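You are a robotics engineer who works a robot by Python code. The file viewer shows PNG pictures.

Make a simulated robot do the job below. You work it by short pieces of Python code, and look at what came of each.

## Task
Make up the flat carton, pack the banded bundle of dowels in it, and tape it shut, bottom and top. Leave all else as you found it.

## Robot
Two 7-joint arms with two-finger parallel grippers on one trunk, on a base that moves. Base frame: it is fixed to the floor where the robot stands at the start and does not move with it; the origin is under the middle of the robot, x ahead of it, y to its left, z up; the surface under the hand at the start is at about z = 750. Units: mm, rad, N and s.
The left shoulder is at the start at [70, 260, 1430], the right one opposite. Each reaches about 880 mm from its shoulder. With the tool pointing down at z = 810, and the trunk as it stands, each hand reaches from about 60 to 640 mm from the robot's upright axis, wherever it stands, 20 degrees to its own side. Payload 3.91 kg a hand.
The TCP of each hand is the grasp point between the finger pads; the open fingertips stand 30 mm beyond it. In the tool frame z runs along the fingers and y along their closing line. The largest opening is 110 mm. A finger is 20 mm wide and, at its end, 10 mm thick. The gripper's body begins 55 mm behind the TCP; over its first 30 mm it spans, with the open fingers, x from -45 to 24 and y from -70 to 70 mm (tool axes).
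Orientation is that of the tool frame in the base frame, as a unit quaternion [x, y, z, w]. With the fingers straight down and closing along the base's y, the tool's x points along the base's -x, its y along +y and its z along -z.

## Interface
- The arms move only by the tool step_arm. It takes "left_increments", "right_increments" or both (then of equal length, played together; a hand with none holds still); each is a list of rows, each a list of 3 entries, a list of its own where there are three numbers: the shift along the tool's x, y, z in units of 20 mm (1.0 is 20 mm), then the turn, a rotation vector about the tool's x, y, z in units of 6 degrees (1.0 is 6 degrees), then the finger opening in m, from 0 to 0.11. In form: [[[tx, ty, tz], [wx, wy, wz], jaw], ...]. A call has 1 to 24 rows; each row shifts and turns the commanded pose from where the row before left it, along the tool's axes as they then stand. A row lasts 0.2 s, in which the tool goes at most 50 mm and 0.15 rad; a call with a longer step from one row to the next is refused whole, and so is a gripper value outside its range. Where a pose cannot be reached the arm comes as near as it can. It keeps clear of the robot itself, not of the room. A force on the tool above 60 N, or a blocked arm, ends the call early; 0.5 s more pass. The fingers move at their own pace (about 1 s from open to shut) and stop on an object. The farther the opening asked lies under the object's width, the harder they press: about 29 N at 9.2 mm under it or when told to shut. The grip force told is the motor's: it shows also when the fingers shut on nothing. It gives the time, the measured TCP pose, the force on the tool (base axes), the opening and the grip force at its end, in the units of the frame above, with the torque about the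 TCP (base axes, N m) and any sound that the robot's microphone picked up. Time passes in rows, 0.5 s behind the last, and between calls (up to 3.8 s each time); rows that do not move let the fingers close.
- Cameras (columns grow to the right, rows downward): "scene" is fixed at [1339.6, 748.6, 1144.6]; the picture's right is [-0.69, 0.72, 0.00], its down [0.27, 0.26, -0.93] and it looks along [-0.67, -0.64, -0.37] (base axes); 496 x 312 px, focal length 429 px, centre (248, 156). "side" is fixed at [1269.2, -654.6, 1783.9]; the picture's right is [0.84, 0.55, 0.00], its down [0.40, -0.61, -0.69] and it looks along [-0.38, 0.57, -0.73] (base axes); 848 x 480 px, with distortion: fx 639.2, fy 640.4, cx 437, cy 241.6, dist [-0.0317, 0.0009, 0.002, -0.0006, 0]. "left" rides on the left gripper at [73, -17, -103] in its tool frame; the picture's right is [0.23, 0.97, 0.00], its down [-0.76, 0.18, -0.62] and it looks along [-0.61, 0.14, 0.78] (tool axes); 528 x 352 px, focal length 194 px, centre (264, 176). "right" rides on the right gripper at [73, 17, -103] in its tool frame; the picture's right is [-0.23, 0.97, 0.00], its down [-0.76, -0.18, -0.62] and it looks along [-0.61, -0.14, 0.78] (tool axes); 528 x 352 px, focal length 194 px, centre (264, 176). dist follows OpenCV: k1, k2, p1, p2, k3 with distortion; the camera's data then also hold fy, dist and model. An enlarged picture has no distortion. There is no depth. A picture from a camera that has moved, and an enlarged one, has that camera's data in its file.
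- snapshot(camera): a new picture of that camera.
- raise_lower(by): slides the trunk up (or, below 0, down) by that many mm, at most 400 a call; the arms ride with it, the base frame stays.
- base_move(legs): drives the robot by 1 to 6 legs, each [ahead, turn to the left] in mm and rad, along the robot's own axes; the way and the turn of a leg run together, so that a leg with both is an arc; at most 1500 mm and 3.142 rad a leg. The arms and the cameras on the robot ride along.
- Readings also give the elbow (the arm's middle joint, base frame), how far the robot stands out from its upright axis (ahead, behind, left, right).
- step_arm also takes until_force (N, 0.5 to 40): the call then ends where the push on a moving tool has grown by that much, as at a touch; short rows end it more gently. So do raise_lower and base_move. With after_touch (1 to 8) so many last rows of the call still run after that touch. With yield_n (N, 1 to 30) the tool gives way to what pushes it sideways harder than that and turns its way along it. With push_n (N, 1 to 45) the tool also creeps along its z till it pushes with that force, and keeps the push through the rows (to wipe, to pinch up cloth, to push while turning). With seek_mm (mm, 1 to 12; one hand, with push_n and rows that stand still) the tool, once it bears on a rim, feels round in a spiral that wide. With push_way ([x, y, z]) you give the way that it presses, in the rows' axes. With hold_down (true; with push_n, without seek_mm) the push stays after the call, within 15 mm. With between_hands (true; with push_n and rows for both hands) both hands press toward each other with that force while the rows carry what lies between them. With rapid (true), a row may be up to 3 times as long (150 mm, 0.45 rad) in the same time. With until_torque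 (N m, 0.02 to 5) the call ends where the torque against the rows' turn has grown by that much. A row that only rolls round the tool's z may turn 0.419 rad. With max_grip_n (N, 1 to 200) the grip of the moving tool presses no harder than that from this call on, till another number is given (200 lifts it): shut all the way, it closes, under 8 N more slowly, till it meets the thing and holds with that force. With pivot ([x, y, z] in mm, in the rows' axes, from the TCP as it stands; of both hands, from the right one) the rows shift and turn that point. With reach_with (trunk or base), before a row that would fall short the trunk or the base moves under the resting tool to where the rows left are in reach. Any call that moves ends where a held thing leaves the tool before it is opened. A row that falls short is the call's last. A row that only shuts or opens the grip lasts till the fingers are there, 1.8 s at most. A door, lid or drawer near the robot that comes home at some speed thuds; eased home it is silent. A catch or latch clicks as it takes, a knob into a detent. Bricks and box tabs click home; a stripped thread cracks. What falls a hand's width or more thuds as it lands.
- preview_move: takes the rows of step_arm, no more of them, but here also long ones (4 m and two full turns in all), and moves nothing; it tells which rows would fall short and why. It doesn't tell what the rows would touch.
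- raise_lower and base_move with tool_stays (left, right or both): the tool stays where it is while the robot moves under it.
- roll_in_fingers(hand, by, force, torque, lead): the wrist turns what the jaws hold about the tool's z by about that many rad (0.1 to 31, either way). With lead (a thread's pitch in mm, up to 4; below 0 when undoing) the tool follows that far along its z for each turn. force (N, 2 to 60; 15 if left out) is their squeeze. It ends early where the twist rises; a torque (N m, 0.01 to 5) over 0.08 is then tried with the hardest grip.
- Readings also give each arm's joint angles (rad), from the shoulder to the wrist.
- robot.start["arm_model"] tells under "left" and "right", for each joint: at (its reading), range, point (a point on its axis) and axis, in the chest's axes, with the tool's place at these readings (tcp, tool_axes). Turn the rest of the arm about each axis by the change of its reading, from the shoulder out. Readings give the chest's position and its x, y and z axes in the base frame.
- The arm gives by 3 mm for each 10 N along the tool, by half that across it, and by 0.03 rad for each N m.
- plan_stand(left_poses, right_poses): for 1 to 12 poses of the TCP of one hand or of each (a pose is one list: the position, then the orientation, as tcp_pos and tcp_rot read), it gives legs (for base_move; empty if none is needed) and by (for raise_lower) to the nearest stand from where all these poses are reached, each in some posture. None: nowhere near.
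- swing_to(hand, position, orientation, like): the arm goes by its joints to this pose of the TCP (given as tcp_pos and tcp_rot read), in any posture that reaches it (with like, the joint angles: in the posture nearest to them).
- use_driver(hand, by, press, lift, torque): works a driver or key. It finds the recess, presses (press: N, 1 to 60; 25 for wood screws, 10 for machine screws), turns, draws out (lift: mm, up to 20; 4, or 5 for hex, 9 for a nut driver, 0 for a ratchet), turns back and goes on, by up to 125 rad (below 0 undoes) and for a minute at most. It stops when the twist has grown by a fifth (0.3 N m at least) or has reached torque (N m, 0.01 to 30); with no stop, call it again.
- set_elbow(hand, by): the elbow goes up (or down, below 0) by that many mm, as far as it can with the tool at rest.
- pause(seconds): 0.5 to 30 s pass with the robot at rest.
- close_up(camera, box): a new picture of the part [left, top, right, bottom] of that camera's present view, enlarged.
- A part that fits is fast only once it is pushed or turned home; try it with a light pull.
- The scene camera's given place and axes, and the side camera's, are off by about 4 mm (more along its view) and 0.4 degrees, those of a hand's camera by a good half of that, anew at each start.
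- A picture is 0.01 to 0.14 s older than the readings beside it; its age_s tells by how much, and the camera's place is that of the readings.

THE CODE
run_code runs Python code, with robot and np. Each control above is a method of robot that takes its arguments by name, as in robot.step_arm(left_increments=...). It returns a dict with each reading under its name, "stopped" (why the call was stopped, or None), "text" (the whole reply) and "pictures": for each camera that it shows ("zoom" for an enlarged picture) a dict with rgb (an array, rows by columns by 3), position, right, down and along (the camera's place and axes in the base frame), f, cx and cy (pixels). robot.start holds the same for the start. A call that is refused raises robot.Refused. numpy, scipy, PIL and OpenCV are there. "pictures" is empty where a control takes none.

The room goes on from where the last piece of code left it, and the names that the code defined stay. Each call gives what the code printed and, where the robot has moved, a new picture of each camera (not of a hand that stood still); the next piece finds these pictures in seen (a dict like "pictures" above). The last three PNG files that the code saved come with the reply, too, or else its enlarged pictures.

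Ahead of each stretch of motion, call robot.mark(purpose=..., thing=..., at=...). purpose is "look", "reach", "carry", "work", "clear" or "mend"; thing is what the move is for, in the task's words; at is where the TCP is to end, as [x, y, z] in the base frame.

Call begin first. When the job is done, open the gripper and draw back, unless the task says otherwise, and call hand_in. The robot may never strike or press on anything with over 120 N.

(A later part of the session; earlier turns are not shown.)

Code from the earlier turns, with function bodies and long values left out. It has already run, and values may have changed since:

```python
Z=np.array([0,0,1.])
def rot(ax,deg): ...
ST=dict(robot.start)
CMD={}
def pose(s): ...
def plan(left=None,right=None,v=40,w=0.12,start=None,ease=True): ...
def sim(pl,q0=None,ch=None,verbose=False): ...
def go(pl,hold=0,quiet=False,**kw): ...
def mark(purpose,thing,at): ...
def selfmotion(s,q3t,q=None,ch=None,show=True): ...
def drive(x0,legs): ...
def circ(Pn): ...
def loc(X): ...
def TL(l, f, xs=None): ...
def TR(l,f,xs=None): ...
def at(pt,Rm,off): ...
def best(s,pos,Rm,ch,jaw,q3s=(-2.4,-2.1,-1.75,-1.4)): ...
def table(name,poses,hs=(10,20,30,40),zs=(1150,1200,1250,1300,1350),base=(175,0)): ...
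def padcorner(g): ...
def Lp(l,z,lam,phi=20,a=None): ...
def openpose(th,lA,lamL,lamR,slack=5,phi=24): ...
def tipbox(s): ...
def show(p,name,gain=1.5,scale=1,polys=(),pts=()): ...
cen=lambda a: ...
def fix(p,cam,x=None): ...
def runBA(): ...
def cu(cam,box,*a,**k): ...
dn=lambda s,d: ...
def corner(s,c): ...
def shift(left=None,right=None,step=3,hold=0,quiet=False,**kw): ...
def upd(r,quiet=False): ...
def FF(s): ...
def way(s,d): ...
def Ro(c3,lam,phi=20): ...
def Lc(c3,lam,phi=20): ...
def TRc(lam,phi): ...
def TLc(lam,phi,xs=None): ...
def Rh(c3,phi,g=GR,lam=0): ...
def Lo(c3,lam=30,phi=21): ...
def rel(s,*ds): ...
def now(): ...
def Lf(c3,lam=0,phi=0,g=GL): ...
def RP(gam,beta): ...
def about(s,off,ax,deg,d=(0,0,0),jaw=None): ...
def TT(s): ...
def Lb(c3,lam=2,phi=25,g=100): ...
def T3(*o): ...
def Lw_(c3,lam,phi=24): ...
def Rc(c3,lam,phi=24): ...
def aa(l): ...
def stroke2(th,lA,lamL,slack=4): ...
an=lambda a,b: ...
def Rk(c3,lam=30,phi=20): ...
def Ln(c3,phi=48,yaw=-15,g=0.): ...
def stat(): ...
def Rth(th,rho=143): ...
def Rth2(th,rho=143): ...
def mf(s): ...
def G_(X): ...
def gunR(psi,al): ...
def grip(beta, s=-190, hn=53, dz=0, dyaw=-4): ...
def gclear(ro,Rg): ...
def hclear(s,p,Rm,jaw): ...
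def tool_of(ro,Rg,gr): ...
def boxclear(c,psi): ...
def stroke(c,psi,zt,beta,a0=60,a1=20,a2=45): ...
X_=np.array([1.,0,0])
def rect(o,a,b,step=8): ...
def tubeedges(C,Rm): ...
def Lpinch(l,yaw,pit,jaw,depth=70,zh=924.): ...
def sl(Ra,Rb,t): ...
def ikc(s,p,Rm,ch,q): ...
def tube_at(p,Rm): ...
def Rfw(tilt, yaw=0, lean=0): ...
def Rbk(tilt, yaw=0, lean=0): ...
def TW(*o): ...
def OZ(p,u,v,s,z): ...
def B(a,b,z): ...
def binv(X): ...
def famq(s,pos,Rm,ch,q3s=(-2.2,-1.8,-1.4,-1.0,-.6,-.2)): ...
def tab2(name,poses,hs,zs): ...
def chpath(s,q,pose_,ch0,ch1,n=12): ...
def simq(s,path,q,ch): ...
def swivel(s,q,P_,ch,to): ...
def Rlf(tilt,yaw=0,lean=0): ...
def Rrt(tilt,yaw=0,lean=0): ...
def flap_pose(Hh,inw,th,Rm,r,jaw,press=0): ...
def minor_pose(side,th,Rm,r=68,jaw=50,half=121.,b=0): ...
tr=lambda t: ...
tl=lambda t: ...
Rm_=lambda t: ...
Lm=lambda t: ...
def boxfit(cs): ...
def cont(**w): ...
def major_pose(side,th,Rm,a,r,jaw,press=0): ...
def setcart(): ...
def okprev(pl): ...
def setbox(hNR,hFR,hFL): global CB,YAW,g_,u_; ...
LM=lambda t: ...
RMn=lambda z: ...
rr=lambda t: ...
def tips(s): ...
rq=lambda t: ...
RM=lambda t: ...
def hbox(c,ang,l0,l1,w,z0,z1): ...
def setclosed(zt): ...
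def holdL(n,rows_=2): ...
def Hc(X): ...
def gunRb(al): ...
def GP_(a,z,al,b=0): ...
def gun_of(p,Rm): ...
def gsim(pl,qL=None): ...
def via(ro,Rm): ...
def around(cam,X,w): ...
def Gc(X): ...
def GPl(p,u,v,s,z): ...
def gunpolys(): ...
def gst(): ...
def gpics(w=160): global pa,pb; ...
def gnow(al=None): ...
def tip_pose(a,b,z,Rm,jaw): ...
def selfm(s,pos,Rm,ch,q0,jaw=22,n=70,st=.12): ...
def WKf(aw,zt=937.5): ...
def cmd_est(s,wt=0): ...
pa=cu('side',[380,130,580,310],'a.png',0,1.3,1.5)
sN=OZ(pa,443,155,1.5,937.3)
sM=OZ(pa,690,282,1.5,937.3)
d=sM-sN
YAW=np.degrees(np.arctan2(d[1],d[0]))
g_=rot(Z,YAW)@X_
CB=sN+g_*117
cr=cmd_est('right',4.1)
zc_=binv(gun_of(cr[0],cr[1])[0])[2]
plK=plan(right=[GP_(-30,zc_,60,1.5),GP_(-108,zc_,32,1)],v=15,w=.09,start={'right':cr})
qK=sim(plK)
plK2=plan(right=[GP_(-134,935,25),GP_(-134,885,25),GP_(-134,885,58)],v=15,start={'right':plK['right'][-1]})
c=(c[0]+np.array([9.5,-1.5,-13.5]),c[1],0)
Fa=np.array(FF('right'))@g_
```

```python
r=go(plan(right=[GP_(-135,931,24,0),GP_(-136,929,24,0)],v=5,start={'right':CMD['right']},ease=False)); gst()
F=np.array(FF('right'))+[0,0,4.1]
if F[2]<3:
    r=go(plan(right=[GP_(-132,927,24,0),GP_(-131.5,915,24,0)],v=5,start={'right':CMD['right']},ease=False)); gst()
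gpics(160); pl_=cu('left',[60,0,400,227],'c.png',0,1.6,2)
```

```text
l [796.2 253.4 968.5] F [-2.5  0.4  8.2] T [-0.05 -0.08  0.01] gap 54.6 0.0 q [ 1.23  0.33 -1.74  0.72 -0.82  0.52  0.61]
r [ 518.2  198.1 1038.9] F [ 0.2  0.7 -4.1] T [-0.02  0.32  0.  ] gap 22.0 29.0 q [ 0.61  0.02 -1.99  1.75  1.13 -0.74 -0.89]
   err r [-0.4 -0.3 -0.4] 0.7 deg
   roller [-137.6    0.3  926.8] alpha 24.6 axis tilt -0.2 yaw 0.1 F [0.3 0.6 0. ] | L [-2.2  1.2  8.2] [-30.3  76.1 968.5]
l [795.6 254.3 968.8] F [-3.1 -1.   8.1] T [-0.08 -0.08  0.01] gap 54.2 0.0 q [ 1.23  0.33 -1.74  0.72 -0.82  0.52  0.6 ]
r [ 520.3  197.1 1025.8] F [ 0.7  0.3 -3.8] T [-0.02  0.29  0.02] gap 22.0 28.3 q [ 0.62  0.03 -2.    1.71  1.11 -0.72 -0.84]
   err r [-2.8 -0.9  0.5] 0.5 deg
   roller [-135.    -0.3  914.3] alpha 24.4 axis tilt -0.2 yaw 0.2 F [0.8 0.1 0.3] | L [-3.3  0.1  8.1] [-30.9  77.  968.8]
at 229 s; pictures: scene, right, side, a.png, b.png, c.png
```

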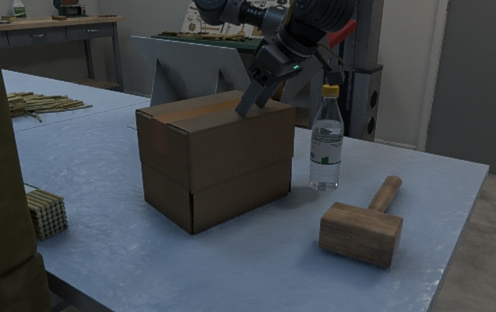

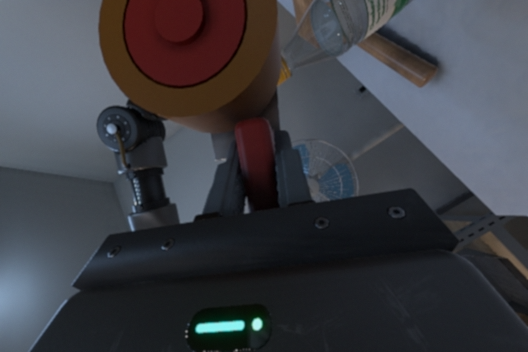

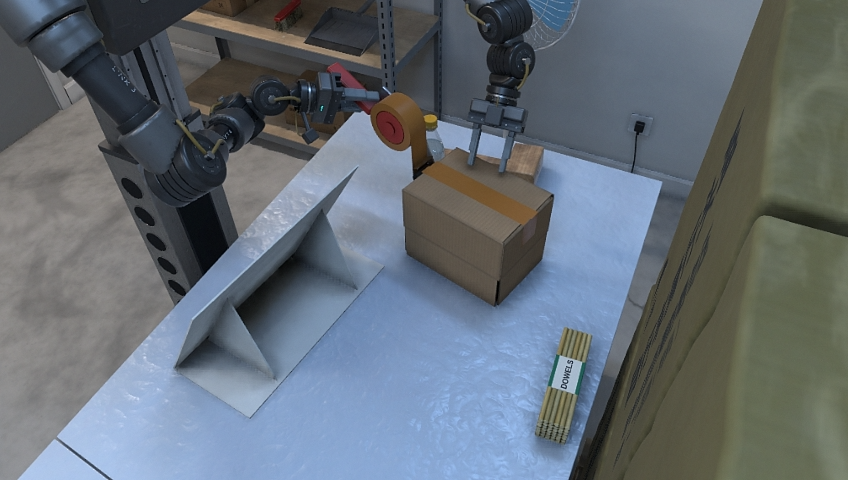

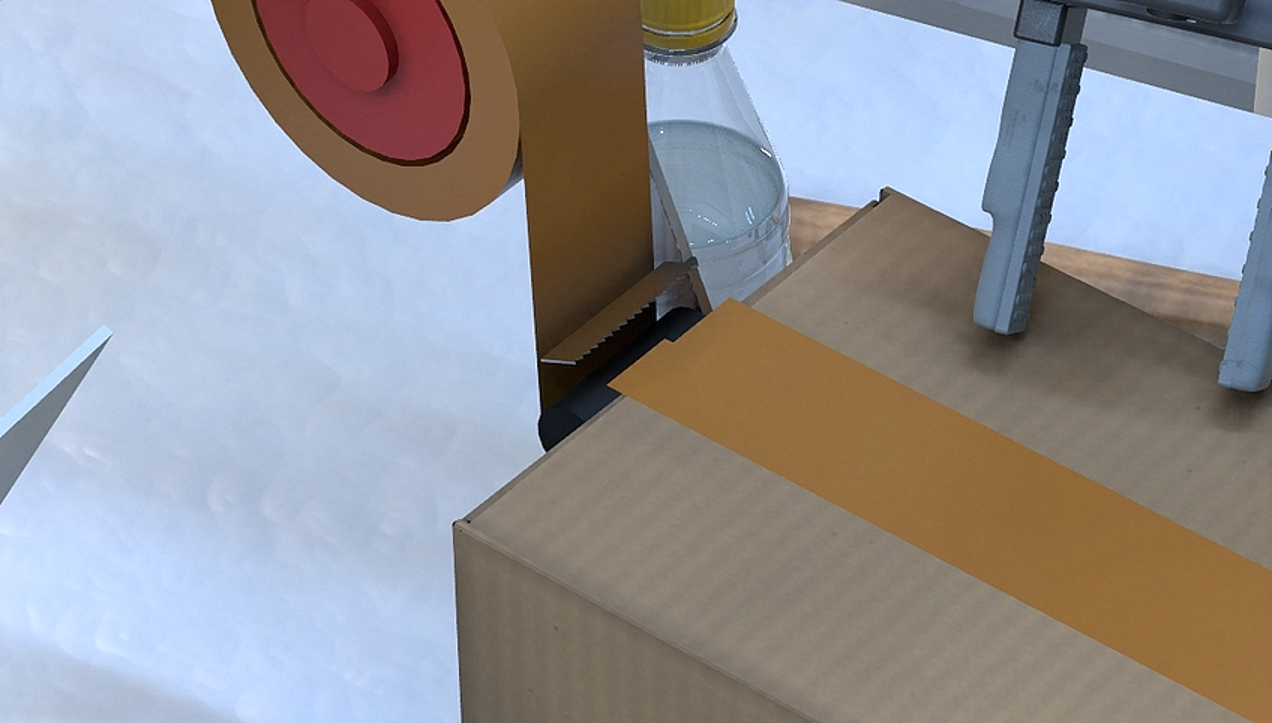

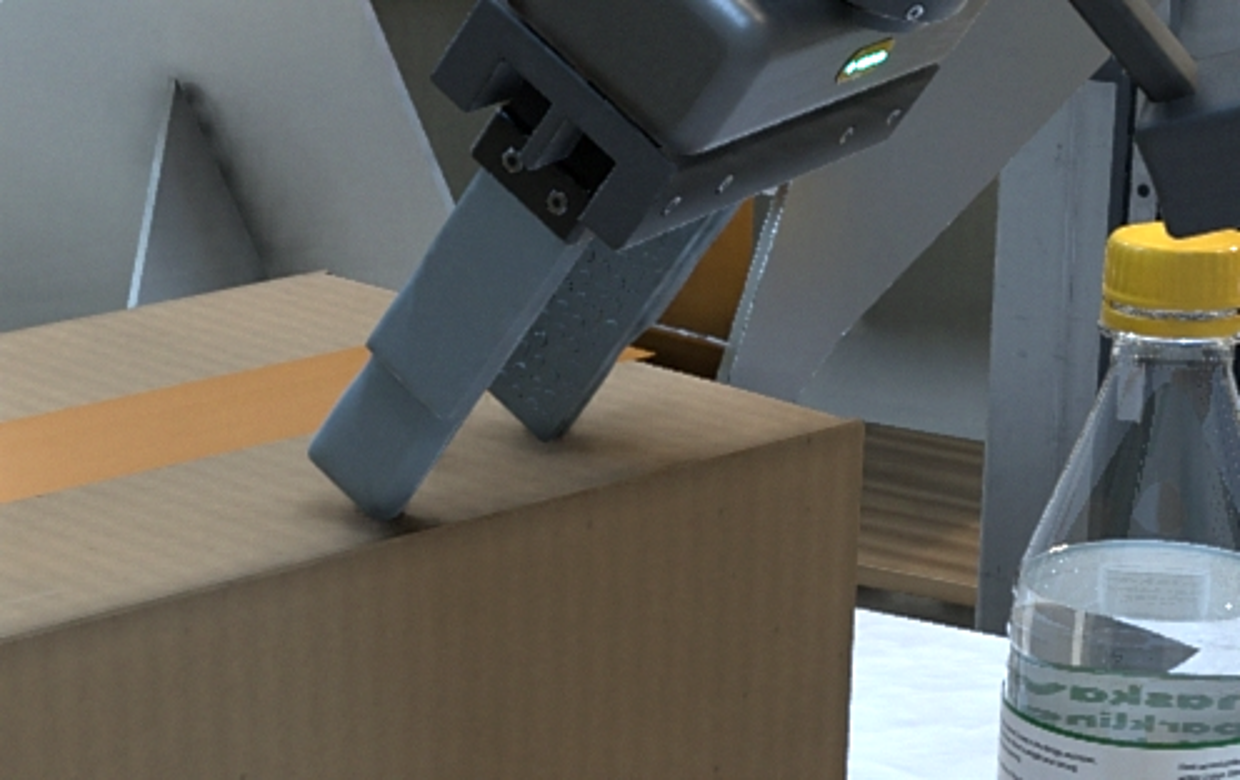

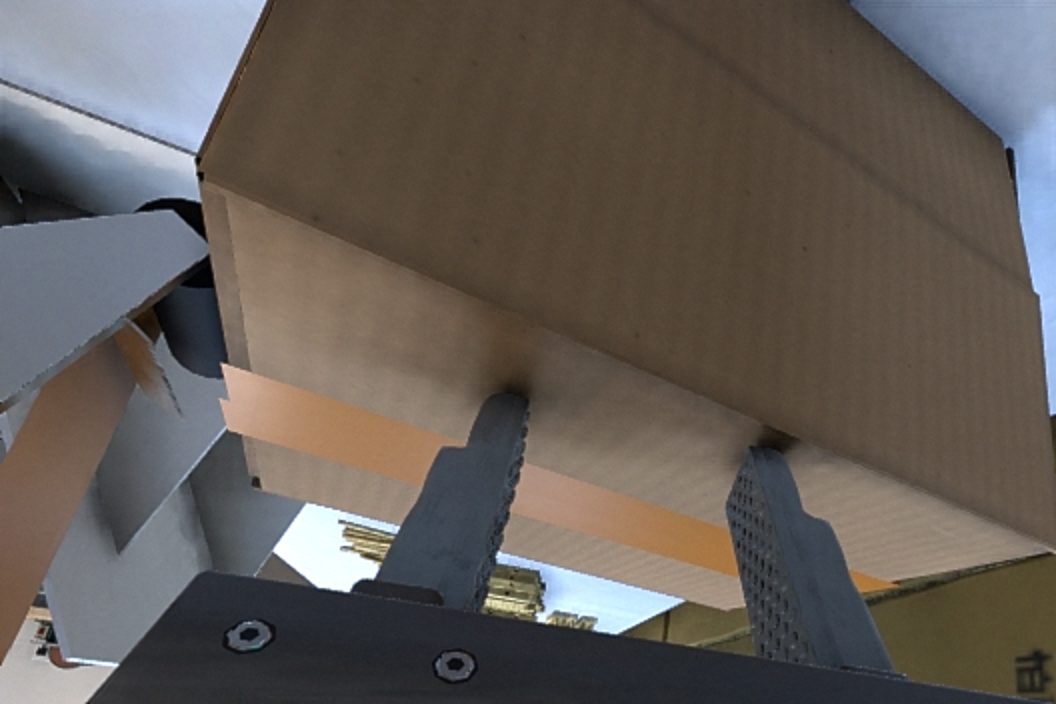

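```python
r=go(plan(right=[GP_(-130,926,24,0),GP_(-128.5,928,24,0)],v=6,start={'right':CMD['right']},ease=False),hold=2); gst()
Fa=np.array(FF('right'))@g_
gpics(160); pl_=cu('left',[60,0,400,227],'c.png',0,1.6,2)
```

```text
l [794.5 254.2 968.2] F [-0.2 -0.4  8.1] T [-0.07 -0.13  0.05] gap 54.2 0.1 q [ 1.23  0.33 -1.74  0.72 -0.82  0.52  0.61]
r [ 523.2  197.  1038.6] F [-3.2 -0.2 -4.7] T [ 0.02  0.7  -0.03] gap 22.0 29.1 q [ 0.63  0.03 -1.98  1.75  1.11 -0.75 -0.86]
  | left_mean force: [-0.58, -0.19, 8.23] / right_mean force: [-2.67, 0.18, -4.67]
   err r [-2.9 -0.7  0.3] 1.0 deg
   roller [-133.2   -0.4  925.5] alpha 25.0 axis tilt -0.2 yaw 0.1 F [-3.2  0.6 -0.6] | L [-0.3 -0.3  8.1] [-32.   76.8 968.2]
at 230 s; pictures: scene, right, side, a.png, b.png, c.png
```

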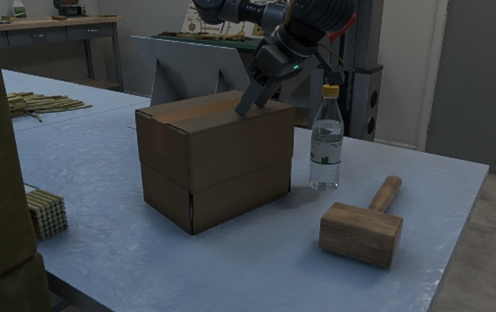

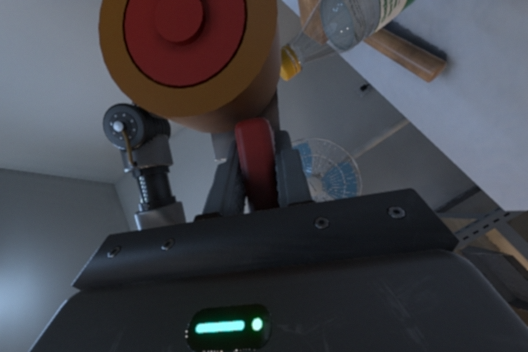

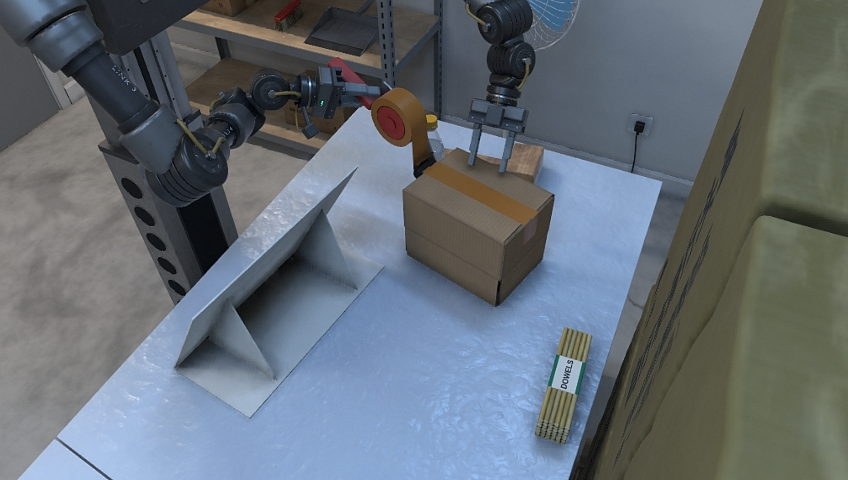

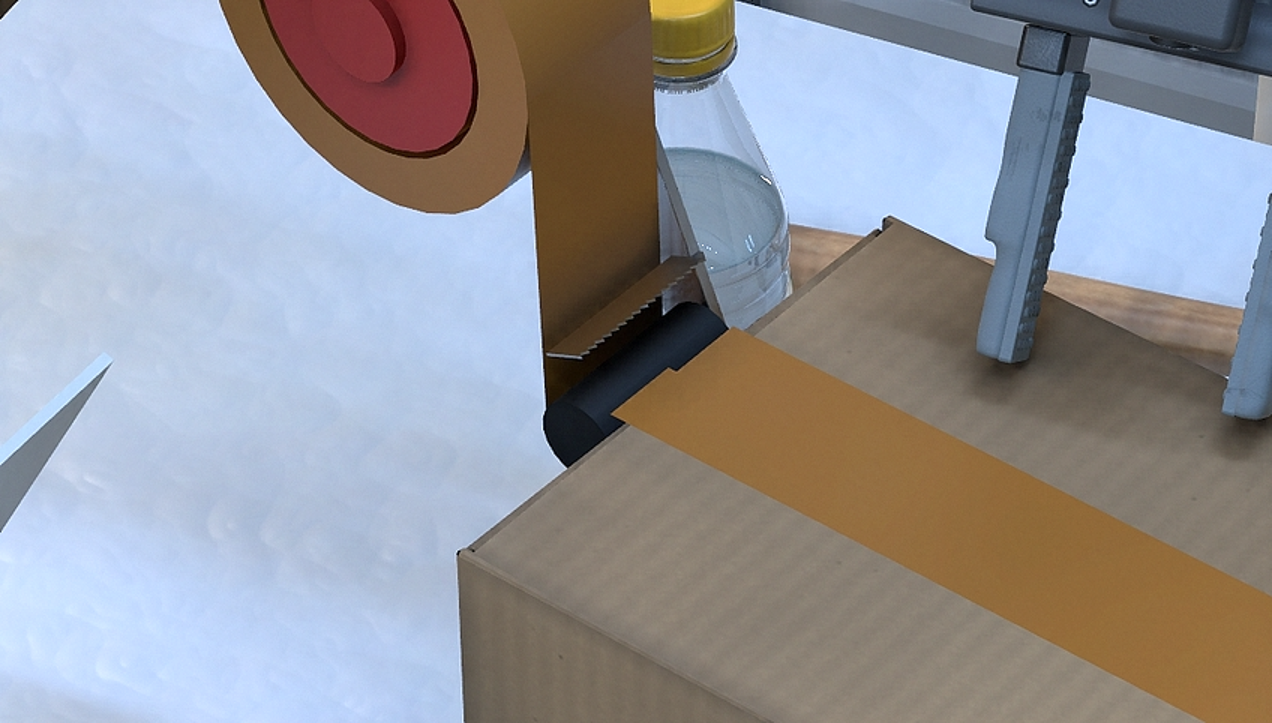

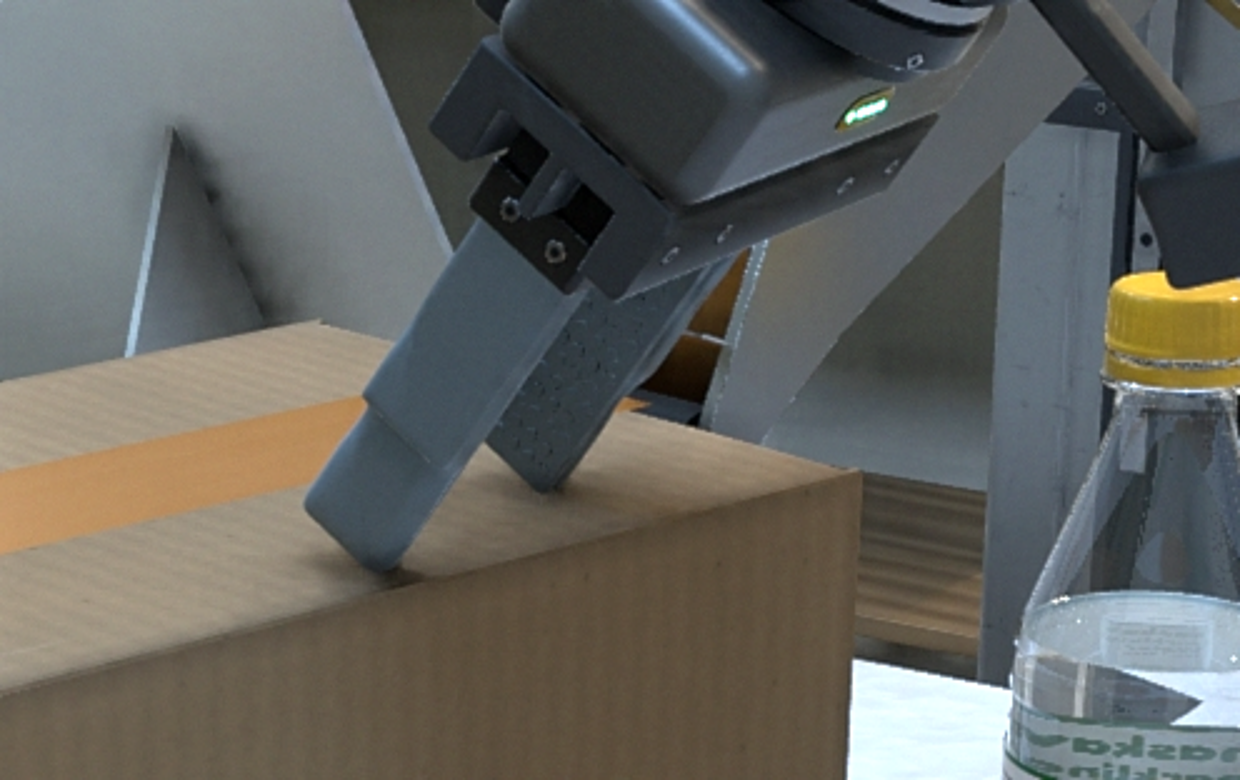

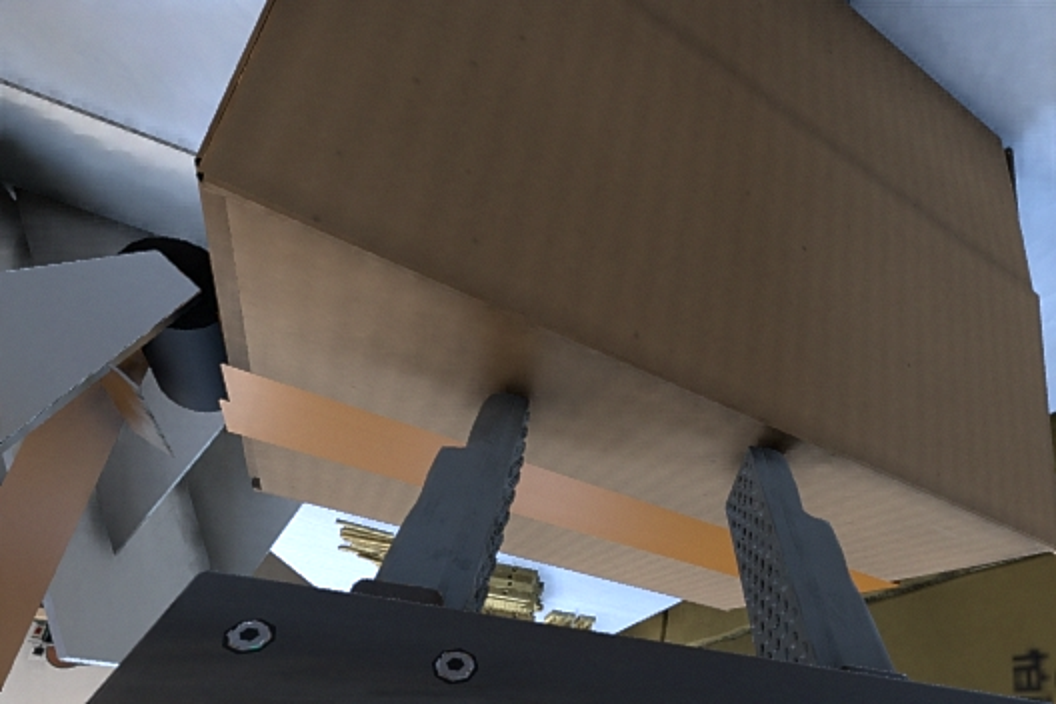

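```python
c=CMD['right']; plW=plan(right=[GP_(-128.5,887,24,0)],v=6,start={'right':c}); plW['right']=[c,c]+plW['right']
r=go(plW,push_n=5,push_way=way('right',g_)); gst()
gpics(160); pl_=cu('left',[60,0,400,227],'c.png',0,1.6,2)
```

```text
l [796.  253.5 968.2] F [ 1.2 -1.2  9.3] T [-0.08 -0.1   0.1 ] gap 54.4 0.1 q [ 1.23  0.33 -1.74  0.71 -0.82  0.52  0.6 ]
r [525.1 197.2 997.8] F [-4.2  0.4 -3.1] T [ 0.03  0.71 -0.01] gap 22.0 29.2 q [ 0.59  0.04 -1.99  1.62  1.04 -0.66 -0.75]
  | heard: rip, rip
   err r [-1.  -0.5  0.5] 1.1 deg
   roller [-131.4    0.5  884.7] alpha 25.0 axis tilt -0.4 yaw 0.1 F [-3.9  1.5  1. ] | L [ 0.7 -1.5  9.3] [-30.5  76.2 968.2]
at 233 s; pictures: scene, right, side, a.png, b.png, c.png
```

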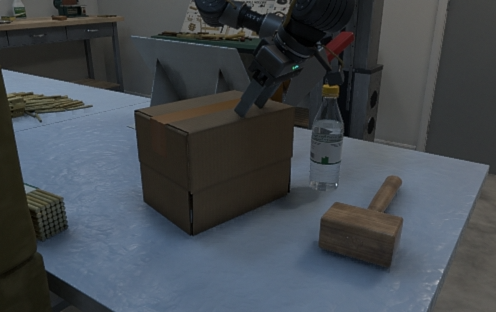

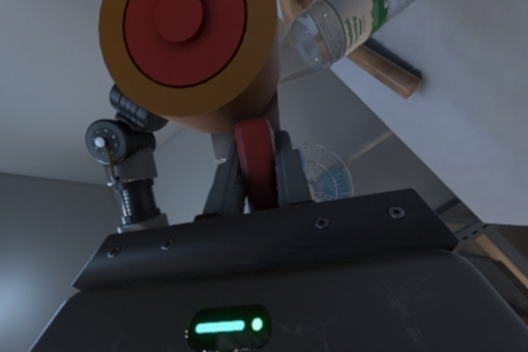

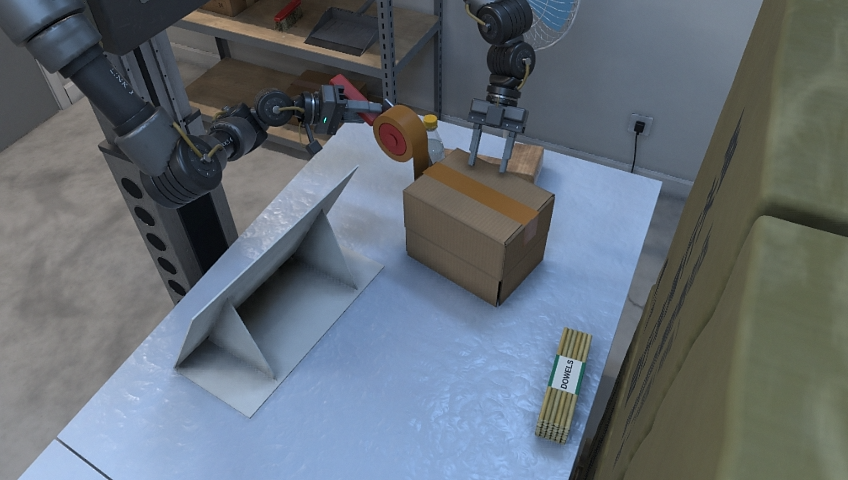

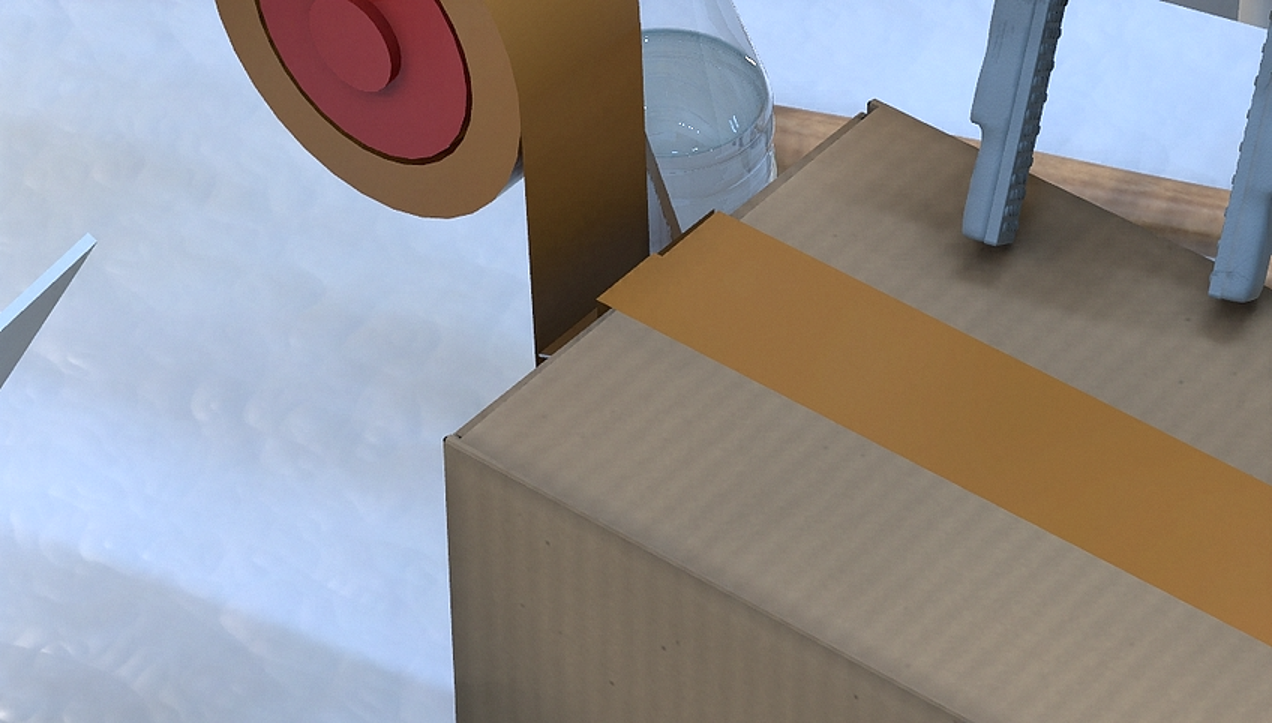

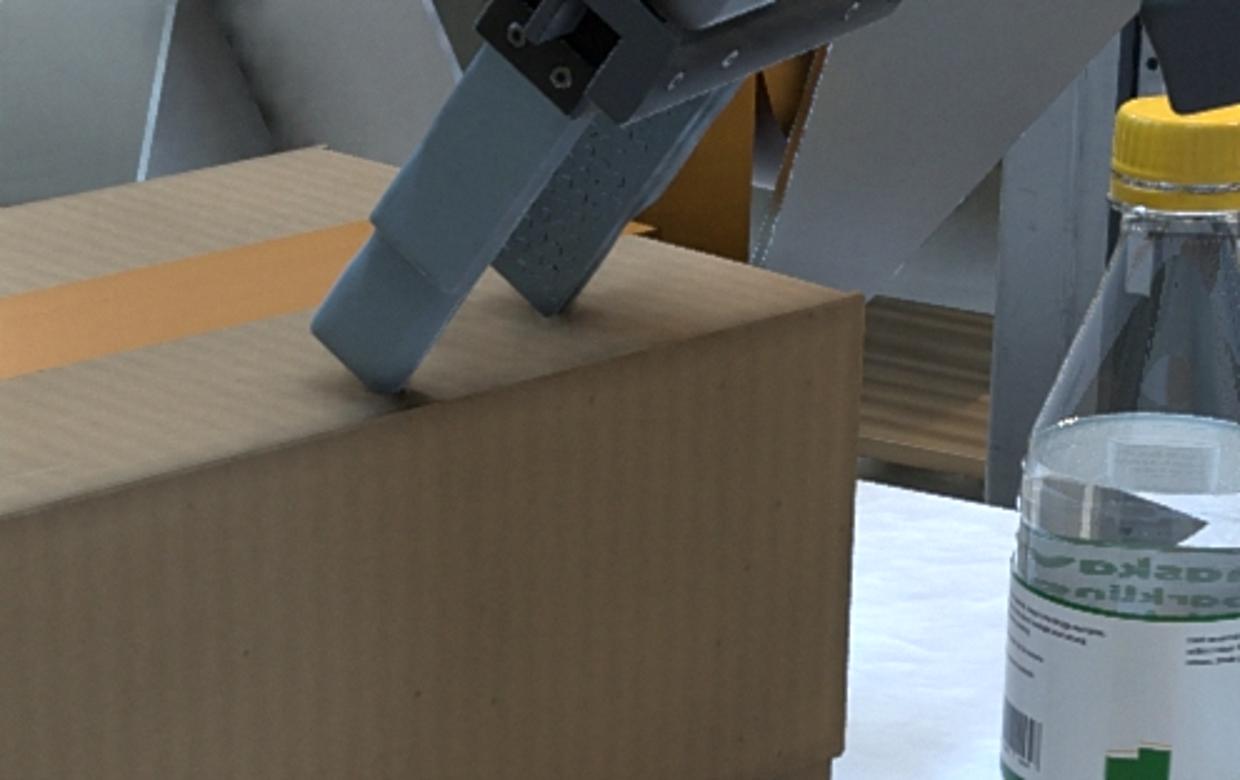

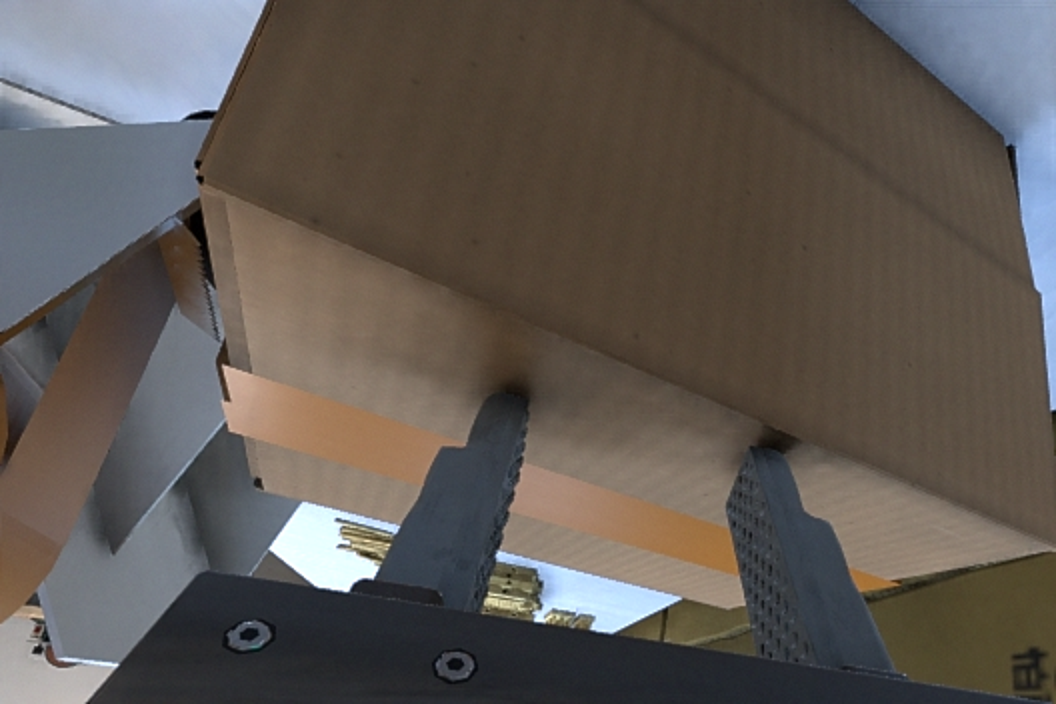

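```python
c=CMD['right']; c=(c[0]+g_*2,c[1],0)
plX=plan(right=[GP_(-126.5,879,30,0),GP_(-126.5,878,56,0)],v=12,w=.07,start={'right':c}); sim(plX); gsim(plX)
if okprev(plX):
    mark('work','tape',plX['right'][-1][0])
    r=go(plX,hold=2); gst(); now()
gpics(160); pl_=cu('left',[60,0,400,227],'c.png',0,1.6,2)
```

```text
sim right 10 rows err 0 margin 0.45 {'board': 47, 'bottle': 85, 'mallet': 259, 'dowels': 524, 'carton': 124, 'table': 209} end [ 0.82  0.2  -1.51  1.8  -0.13 -0.83  0.34]
   arm-arm 113
   gun {'board': 120, 'bottle': 54, 'mallet': 210, 'dowels': 395, 'carton': -8, 'table': 111, 'L': 39}
preview: every row is in reach
l [796.2 253.6 968.3] F [ 5.  -0.9  9.4] T [-0.13 -0.12  0.12] gap 54.7 0.1 q [ 1.23  0.33 -1.74  0.71 -0.81  0.52  0.6 ]
r [ 605.7  190.2 1060.1] F [-8.2  0.1 -2.2] T [0.07 1.08 0.18] gap 22.0 28.5 q [ 0.82  0.21 -1.5   1.82 -0.16 -0.82  0.37]
  | left_mean force: [4.28, -0.56, 7.98] / right_mean force: [-8.15, 0.39, -1.57]
   err r [-5.7  0.1  0.7] 1.5 deg
   roller [-136.4    1.2  876.9] alpha 57.3 axis tilt -0.2 yaw 0.7 F [-7.9  2.2  1.9] | L [ 4.4 -2.6  9.4] [-30.3  76.3 968.3]
{'left': {'board': 233, 'bottle': 95, 'mallet': 187, 'dowels': 332, 'carton': 3, 'table': 190}, 'right': {'board': 51, 'bottle': 95, 'mallet': 300, 'dowels': 525, 'carton': 129, 'table': 281}}
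at 235 s; pictures: scene, right, side, a.png, b.png, c.png
```

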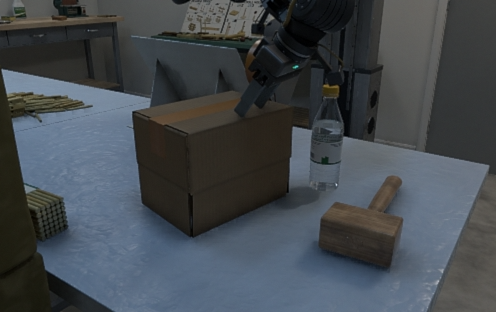

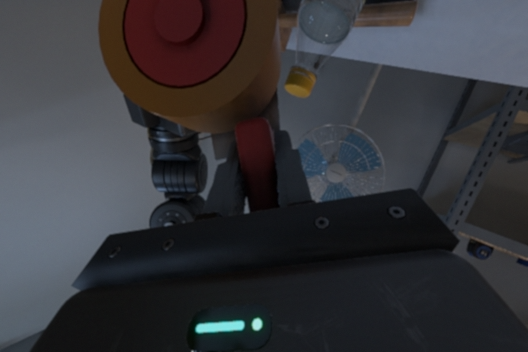

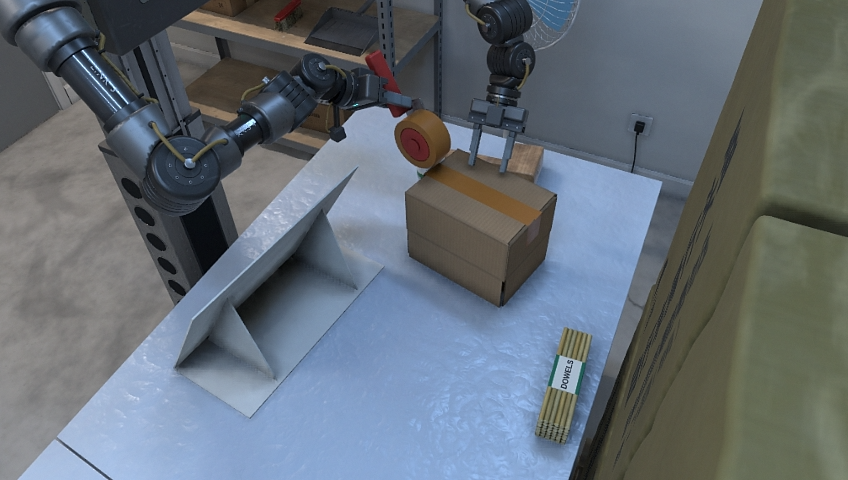

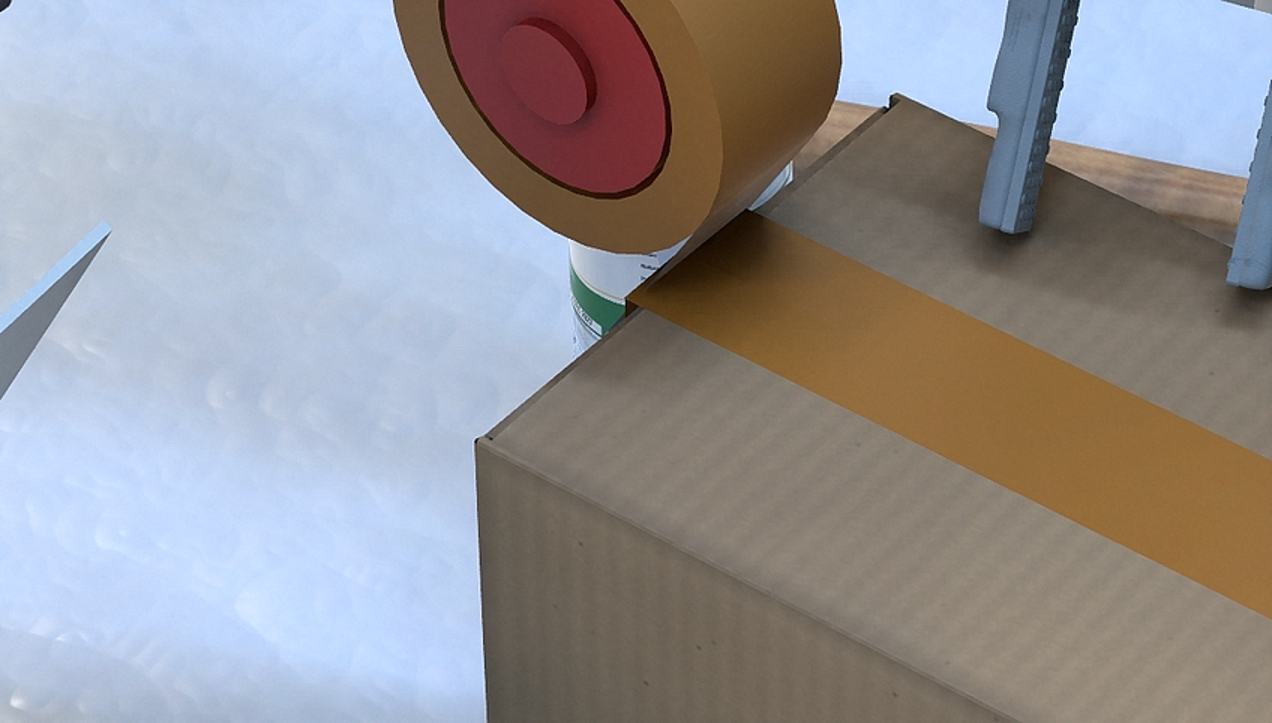

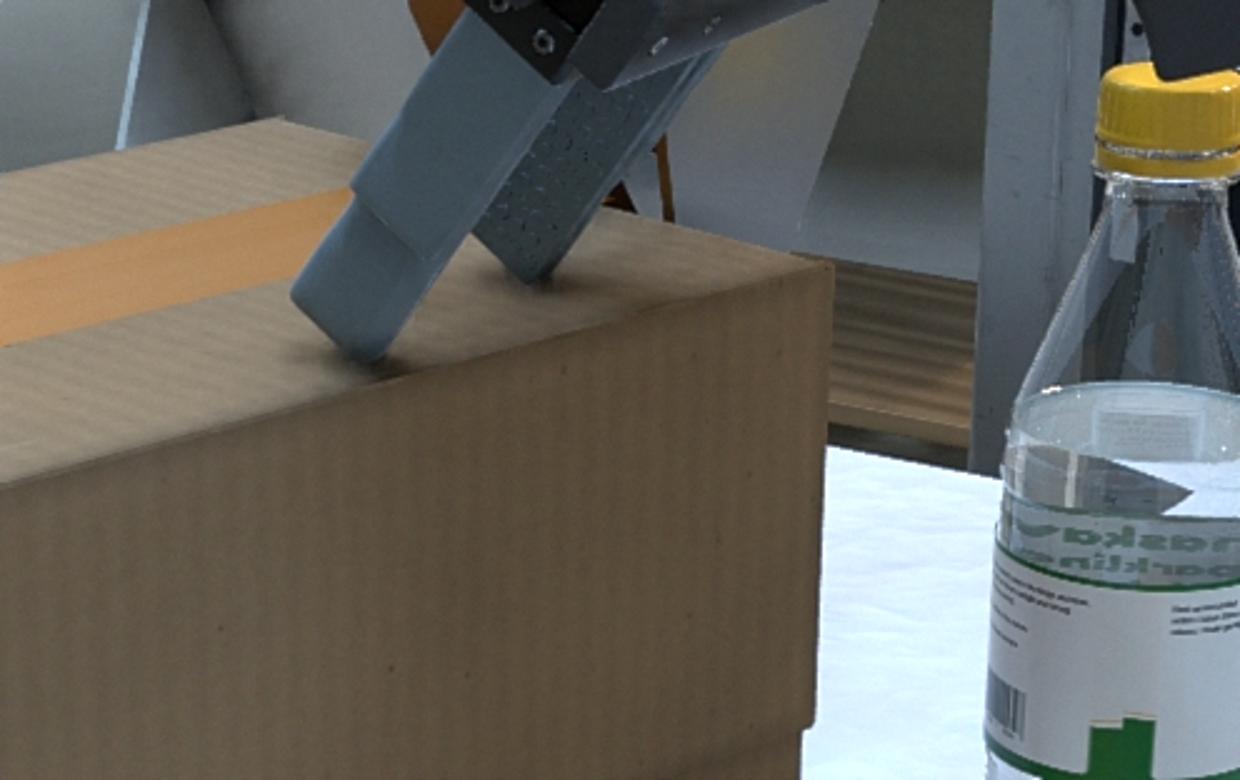

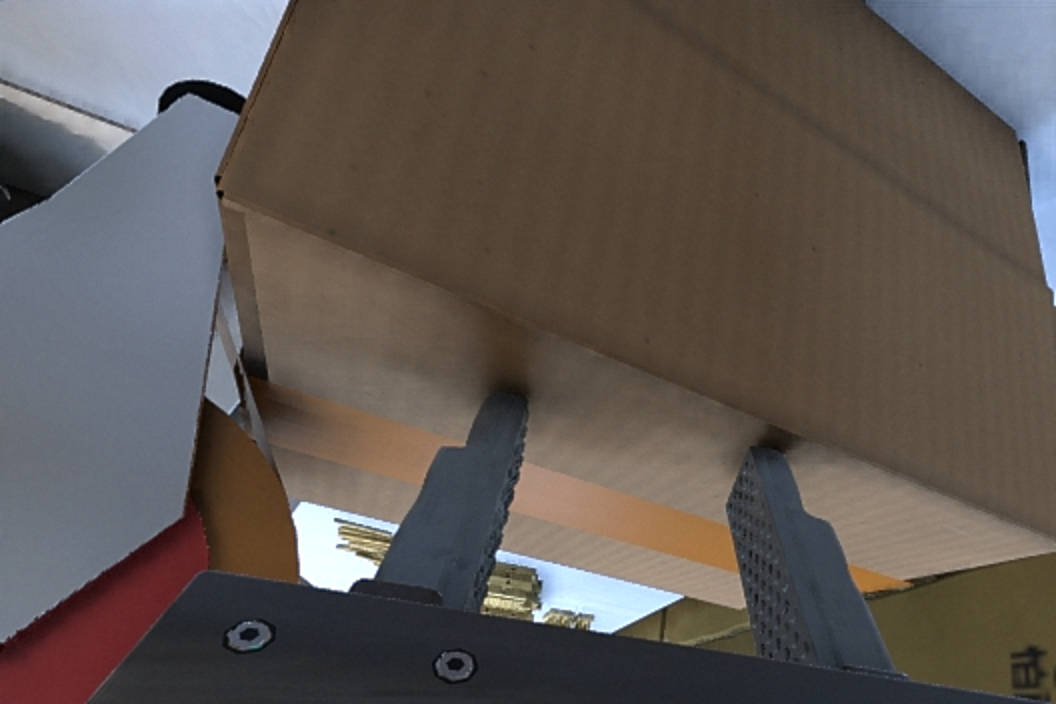

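```python
plX=plan(right=[GP_(-152,876,55,0)],v=8,w=.07,start={'right':CMD['right']}); sim(plX); gsim(plX)
r=go(plX,hold=2); gst()
gpics(160); pl_=cu('left',[0,0,340,227],'c.png',0,1.6,2)
```

```text
sim right 5 rows err 0 margin 0.59 {'board': 50, 'bottle': 96, 'mallet': 299, 'dowels': 528, 'carton': 126, 'table': 281} end [ 0.78  0.19 -1.57  1.85 -0.   -0.9   0.24]
   arm-arm 116
   gun {'board': 120, 'bottle': 57, 'mallet': 210, 'dowels': 401, 'carton': -3, 'table': 114, 'L': 41}
l [796.3 253.5 968.2] F [ 0.2 -0.3  8.5] T [-0.06 -0.1   0.07] gap 55.0 0.1 q [ 1.23  0.33 -1.74  0.72 -0.82  0.52  0.61]
r [ 580.9  192.8 1054.8] F [-0.1  0.6 -4.7] T [-0.01  0.25  0.01] gap 21.8 28.8 q [ 0.78  0.19 -1.56  1.86  0.   -0.91  0.23]
  | left_mean force: [0.41, 0.07, 8.37] / right_mean force: [-0.23, -0.43, -4.07]
   err r [-2.   0.1 -1.2] 0.2 deg
   roller [-154.3   -0.1  874.7] alpha 55.1 axis tilt -0.0 yaw -0.2 F [ 0.   0.6 -0.6] | L [ 0.1 -0.4  8.5] [-30.2  76.3 968.2]
at 237 s; pictures: scene, right, side, a.png, b.png, c.png
```

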